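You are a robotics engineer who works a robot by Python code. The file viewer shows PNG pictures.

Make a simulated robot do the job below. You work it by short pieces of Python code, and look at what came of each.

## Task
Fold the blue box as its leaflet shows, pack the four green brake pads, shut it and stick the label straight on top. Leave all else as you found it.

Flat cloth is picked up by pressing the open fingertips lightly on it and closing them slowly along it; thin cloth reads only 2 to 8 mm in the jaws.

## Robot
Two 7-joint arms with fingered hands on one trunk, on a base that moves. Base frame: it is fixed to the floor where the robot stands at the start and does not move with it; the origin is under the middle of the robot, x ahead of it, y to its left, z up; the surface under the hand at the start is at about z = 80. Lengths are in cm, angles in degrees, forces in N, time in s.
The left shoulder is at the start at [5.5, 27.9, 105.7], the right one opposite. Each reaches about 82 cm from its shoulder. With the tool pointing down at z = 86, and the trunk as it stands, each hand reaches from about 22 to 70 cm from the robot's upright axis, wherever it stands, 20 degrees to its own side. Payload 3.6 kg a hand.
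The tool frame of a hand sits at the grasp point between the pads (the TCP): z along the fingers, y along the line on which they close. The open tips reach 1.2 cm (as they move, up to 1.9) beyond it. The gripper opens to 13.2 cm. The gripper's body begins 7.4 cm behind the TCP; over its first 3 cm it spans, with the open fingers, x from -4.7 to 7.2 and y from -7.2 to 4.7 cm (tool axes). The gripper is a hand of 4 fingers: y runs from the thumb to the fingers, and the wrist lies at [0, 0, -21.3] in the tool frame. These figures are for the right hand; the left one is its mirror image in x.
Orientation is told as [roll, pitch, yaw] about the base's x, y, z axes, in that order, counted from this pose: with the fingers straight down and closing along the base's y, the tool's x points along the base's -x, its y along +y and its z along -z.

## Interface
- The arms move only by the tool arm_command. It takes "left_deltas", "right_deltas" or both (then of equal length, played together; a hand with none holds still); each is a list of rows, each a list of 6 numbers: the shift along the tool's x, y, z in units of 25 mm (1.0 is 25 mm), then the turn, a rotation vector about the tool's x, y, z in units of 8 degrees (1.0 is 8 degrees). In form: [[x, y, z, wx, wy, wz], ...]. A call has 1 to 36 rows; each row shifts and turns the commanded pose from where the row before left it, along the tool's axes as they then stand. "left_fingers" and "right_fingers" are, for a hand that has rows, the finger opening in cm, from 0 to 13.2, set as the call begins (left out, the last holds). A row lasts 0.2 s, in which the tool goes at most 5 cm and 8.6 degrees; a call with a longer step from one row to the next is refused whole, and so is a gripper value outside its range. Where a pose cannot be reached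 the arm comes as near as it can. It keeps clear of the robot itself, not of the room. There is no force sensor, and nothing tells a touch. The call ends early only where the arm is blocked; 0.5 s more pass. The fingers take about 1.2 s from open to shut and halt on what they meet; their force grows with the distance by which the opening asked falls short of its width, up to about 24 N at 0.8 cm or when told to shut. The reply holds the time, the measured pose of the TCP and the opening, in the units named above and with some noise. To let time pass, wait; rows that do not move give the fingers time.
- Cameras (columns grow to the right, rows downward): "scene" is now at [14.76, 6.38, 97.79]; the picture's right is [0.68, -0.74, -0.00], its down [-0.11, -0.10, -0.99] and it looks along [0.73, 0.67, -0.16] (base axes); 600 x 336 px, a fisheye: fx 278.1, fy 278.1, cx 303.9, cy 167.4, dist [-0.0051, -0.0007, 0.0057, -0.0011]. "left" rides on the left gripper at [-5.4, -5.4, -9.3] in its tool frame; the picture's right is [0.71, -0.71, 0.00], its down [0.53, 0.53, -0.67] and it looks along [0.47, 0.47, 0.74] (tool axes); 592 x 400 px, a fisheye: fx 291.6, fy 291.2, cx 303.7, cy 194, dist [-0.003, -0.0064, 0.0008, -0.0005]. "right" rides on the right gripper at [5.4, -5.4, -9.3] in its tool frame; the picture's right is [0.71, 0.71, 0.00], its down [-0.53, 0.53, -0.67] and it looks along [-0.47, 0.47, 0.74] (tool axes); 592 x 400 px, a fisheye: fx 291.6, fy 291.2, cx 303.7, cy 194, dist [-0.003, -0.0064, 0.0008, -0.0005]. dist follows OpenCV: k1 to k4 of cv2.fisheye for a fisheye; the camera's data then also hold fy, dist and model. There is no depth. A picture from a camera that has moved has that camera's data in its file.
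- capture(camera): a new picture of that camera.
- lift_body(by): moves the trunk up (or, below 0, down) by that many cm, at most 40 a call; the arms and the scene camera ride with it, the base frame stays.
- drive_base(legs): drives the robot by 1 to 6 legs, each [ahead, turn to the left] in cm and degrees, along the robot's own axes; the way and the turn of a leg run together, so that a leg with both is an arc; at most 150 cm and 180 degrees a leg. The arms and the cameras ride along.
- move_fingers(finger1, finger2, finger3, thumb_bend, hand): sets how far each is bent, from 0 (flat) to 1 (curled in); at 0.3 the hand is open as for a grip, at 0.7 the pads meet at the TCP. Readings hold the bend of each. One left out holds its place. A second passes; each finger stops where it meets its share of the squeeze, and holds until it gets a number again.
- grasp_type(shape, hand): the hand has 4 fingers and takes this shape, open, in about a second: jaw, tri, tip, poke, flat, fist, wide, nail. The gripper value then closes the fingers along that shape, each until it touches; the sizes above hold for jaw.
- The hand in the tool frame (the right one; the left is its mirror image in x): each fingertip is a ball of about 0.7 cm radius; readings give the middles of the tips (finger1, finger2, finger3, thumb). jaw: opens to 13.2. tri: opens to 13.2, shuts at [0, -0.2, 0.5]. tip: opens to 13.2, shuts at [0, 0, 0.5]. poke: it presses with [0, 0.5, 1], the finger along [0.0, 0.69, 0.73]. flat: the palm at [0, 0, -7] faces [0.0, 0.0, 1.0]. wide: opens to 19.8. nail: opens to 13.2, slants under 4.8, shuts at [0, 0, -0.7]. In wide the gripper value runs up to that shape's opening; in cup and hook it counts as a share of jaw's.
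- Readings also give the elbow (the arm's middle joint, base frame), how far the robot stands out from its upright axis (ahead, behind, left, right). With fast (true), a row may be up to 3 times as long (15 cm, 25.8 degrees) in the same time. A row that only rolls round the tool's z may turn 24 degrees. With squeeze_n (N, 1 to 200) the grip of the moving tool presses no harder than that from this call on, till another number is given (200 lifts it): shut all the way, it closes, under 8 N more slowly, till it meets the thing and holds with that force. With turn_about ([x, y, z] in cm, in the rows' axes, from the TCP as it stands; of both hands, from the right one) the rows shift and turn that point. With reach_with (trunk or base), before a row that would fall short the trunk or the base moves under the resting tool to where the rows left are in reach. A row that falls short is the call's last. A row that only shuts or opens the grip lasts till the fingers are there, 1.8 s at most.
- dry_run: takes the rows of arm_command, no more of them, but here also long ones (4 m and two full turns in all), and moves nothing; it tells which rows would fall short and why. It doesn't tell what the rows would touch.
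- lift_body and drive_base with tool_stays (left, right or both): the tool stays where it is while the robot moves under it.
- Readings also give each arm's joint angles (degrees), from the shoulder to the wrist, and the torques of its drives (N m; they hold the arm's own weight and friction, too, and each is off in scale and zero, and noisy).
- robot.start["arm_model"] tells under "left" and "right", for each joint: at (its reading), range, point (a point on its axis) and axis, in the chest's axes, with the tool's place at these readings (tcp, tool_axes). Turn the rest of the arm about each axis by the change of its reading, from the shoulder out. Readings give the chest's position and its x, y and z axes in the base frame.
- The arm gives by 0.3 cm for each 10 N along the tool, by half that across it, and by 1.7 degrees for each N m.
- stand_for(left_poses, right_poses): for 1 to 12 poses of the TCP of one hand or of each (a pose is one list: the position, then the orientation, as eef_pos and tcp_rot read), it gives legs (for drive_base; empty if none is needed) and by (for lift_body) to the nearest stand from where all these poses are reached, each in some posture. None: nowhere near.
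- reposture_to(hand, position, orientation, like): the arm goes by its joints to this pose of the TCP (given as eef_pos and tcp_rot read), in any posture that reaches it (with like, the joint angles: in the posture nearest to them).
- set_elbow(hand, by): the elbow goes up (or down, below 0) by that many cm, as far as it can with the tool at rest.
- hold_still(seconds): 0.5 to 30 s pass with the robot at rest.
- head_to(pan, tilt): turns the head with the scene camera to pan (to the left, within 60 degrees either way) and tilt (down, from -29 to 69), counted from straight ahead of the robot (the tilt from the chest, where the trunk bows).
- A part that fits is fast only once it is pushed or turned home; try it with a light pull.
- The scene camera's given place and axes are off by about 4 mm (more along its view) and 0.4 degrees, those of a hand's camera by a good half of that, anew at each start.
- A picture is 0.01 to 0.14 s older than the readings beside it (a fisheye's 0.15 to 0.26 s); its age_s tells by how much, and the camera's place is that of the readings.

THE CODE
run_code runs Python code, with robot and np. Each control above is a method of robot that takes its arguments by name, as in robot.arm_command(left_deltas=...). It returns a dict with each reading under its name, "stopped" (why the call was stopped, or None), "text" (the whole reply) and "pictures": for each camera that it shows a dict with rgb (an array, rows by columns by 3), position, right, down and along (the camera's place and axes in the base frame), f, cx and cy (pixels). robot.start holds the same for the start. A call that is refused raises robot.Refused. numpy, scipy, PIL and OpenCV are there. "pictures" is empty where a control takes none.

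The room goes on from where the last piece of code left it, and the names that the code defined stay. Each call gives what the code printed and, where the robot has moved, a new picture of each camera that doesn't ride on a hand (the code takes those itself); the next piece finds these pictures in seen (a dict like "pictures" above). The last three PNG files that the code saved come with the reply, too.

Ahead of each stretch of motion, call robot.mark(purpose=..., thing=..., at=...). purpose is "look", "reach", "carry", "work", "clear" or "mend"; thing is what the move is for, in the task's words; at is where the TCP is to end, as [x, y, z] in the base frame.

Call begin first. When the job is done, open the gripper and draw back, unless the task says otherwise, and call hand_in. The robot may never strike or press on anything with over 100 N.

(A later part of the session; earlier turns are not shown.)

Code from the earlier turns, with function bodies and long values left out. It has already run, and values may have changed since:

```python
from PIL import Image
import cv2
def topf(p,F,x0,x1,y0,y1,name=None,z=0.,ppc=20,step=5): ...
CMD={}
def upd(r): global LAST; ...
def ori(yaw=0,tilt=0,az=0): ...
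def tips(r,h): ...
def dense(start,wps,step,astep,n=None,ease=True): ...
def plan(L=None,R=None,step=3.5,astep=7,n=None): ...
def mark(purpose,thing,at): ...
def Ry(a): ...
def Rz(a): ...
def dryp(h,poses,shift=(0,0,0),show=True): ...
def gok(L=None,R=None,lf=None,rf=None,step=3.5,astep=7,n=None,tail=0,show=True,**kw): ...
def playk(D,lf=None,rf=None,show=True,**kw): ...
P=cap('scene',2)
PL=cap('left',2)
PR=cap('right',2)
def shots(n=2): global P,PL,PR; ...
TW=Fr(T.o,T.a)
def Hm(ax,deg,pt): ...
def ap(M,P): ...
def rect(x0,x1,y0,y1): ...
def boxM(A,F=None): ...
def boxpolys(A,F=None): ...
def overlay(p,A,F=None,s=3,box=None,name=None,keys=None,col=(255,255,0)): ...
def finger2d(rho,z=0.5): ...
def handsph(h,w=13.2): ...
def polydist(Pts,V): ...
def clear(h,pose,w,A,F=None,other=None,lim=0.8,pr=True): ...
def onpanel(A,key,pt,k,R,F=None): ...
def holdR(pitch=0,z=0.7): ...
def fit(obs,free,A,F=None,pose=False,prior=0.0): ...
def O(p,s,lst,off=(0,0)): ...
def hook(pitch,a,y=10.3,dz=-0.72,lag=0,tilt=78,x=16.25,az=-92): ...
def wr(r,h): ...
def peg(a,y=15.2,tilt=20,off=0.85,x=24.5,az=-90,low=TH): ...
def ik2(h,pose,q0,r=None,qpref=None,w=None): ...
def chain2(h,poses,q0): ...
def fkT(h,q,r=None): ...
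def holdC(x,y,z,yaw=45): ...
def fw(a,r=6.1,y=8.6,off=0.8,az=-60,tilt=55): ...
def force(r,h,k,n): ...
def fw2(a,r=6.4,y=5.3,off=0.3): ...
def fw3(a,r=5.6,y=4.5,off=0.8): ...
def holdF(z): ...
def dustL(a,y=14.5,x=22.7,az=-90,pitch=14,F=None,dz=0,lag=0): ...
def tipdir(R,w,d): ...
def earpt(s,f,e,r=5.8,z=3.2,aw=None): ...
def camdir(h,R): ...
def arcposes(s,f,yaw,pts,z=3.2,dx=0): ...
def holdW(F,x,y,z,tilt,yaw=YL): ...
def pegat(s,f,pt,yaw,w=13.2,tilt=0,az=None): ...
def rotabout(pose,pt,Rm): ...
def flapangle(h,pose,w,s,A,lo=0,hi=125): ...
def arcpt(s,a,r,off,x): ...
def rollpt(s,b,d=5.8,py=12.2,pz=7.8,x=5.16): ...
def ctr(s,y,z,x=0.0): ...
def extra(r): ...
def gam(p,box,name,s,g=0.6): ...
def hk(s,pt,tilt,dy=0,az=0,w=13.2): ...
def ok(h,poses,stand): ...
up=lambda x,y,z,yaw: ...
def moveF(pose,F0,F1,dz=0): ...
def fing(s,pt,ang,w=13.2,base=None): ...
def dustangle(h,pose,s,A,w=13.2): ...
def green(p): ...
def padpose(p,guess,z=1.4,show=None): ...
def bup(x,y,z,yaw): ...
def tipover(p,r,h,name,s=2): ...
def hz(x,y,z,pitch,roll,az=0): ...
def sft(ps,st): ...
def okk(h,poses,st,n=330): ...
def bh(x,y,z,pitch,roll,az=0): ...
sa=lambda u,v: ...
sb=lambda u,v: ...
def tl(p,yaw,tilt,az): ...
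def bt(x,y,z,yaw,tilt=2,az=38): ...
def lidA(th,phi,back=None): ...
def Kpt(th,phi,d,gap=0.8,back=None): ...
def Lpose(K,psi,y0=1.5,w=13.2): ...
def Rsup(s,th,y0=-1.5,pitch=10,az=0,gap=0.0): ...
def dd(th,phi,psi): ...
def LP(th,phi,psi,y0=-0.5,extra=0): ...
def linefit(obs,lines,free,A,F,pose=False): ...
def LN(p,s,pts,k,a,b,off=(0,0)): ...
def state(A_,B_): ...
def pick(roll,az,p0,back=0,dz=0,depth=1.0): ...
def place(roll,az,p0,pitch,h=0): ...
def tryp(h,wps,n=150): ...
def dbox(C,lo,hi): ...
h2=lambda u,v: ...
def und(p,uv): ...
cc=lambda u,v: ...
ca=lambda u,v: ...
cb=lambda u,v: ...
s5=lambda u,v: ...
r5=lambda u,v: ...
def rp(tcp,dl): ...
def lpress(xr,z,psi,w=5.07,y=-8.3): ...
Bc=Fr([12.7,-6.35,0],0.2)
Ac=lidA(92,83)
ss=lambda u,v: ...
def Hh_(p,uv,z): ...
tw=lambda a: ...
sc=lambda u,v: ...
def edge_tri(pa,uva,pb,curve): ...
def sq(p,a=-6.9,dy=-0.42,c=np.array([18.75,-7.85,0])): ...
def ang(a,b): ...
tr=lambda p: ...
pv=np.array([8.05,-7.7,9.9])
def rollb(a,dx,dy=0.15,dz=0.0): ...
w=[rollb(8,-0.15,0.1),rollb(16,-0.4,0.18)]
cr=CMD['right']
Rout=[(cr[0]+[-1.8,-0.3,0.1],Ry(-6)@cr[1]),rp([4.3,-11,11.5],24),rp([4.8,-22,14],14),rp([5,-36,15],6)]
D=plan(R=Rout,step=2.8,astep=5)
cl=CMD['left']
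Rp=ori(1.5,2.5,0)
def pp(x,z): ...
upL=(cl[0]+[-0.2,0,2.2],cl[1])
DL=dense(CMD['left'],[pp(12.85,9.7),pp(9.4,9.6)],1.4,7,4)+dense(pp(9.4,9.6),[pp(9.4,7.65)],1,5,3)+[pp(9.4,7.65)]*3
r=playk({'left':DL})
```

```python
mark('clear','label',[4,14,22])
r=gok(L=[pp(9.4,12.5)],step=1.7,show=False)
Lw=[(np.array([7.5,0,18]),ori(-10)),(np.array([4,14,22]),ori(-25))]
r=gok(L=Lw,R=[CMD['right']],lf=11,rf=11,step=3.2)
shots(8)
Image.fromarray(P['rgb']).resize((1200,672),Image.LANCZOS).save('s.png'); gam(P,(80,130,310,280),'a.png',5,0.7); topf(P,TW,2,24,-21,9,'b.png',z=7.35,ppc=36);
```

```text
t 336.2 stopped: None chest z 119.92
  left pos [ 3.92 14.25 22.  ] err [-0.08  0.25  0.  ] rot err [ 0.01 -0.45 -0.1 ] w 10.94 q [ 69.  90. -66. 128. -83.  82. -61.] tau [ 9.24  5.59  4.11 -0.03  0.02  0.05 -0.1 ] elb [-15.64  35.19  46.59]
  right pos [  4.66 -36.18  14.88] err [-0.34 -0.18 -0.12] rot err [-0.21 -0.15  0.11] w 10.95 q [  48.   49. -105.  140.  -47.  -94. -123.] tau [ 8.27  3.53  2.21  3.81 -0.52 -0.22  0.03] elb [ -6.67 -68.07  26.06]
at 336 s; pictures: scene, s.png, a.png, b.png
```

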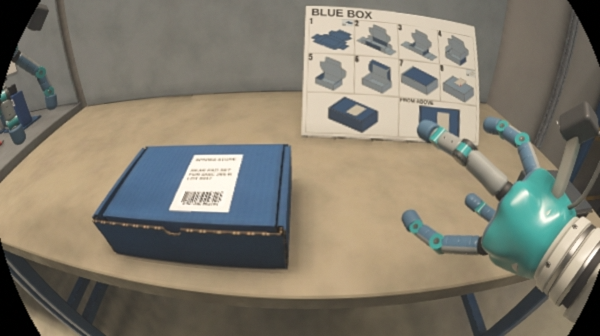

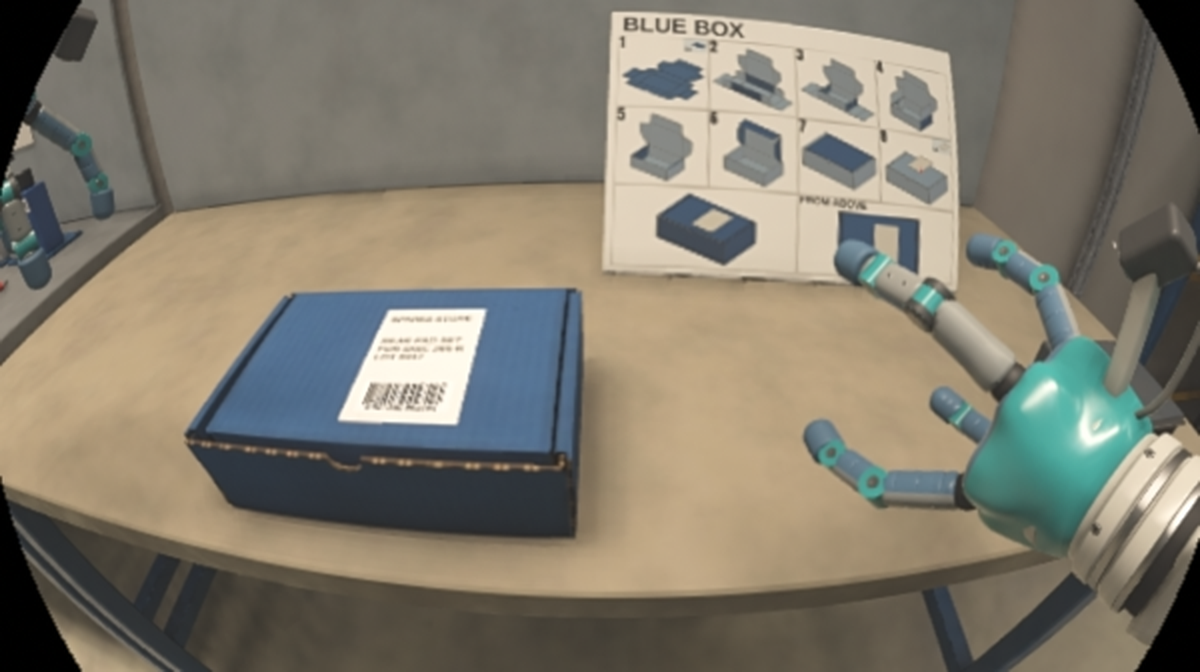

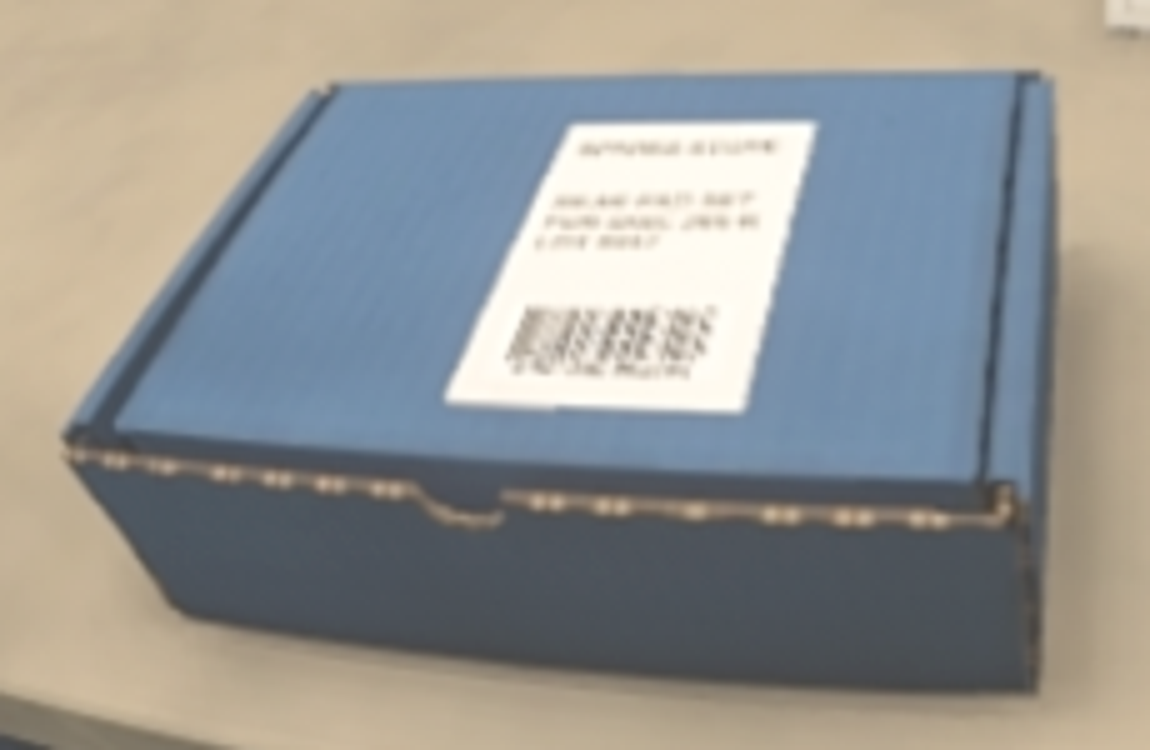

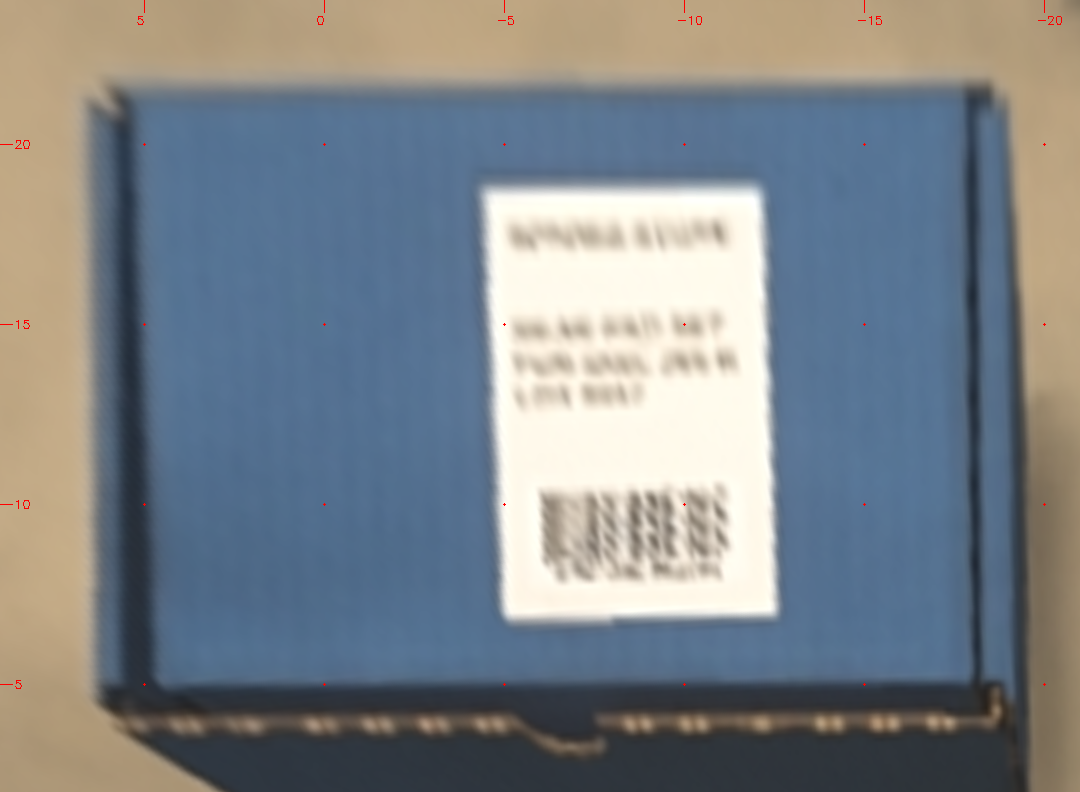

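```python
Pa=P
r=upd(robot.hold_still(seconds=4))
shots(8)
d=np.abs(P['rgb'].astype(int)-Pa['rgb'].astype(int)).mean(2)[135:275,85:300]; print('change in box region: mean %.1f, 99.9%% %.1f'%(d.mean(),np.percentile(d,99.9)))
src=np.array([und(Pa,s5(*q)) for q in ((338,84),(1015,73),(978,481),(113,426))],np.float32)
Hh=cv2.getPerspectiveTransform(src,np.array([(8.1,11.35),(8.1,-11.35),(-7.7,-11.35),(-7.7,11.35)],np.float32))
lab=cv2.perspectiveTransform(np.array([[und(Pa,s5(*q)) for q in ((570,124),(819,121),(746,413),(443,403))]],np.float32),Hh)[0]
ex=(lab[0]+lab[1]-lab[2]-lab[3]); ey=(lab[0]+lab[3]-lab[1]-lab[2])
print(lab.round(2),'centre',lab.mean(0).round(2),'angles',np.degrees(np.arctan2(ex[1],ex[0])).round(1),np.degrees(np.arctan2(-ey[0],ey[1])).round(1))
gam(P,(80,130,310,280),'a.png',5,0.7); gam(PR,(0,0,592,400),'b.png',2,0.7)
```

```text
change in box region: mean 0.6, 99.9% 9.0
[[ 5.56  1.79]
 [ 5.61 -5.88]
 [-5.88 -6.01]
 [-6.02  1.63]] centre [-0.18 -2.12] angles 0.7 0.7
at 340 s; pictures: scene, a.png, b.png
```

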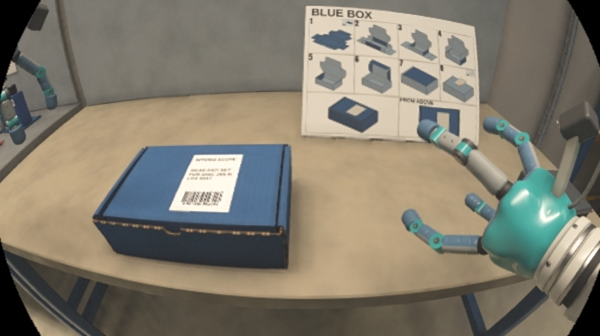

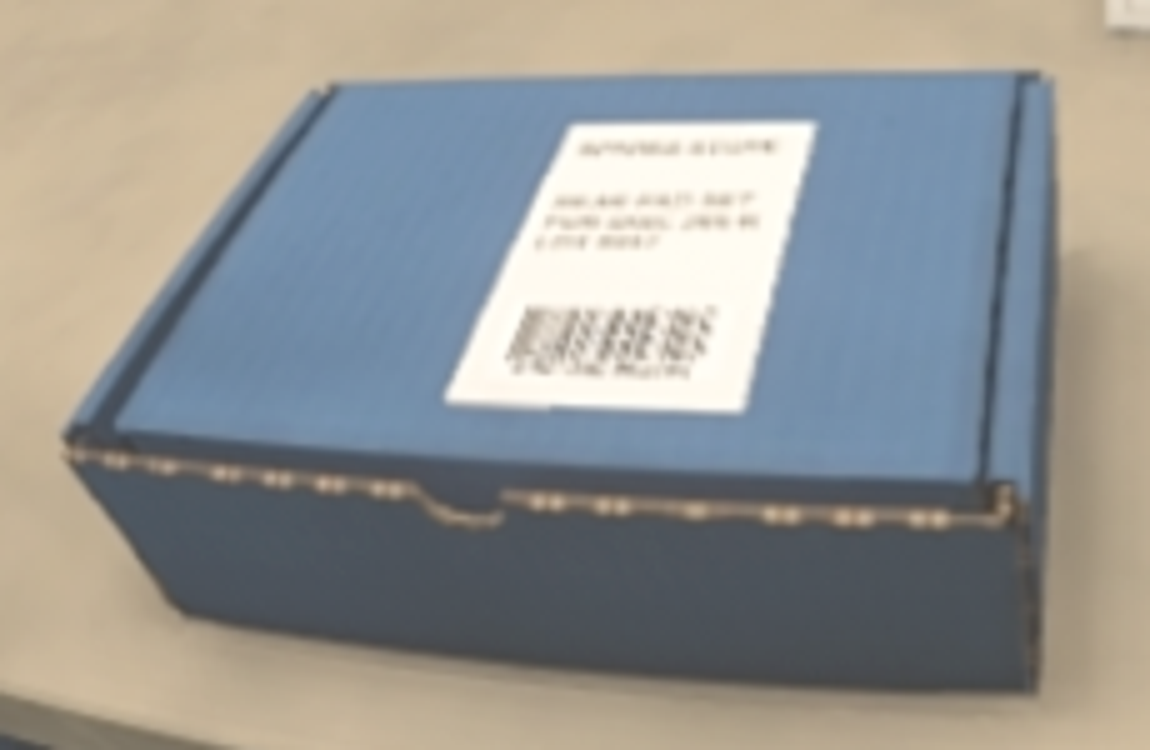

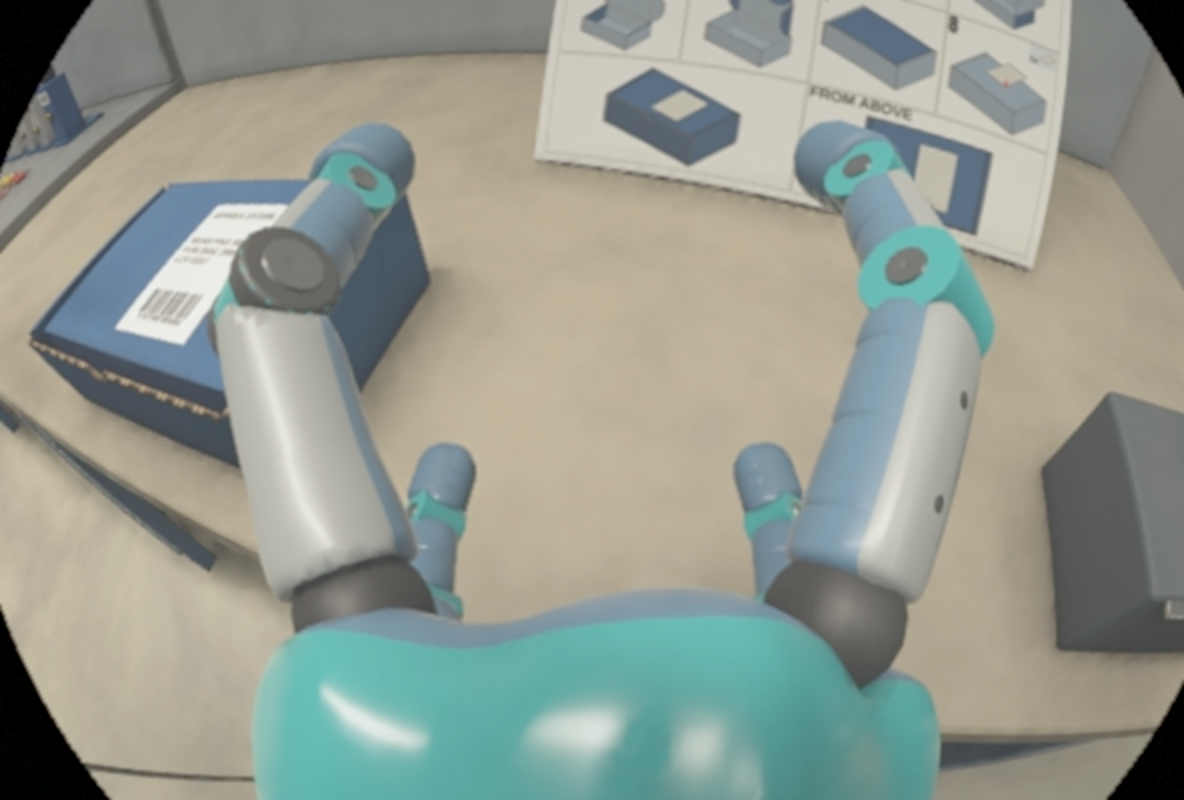

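Request:
hand_in()

```text
Handed in.
```

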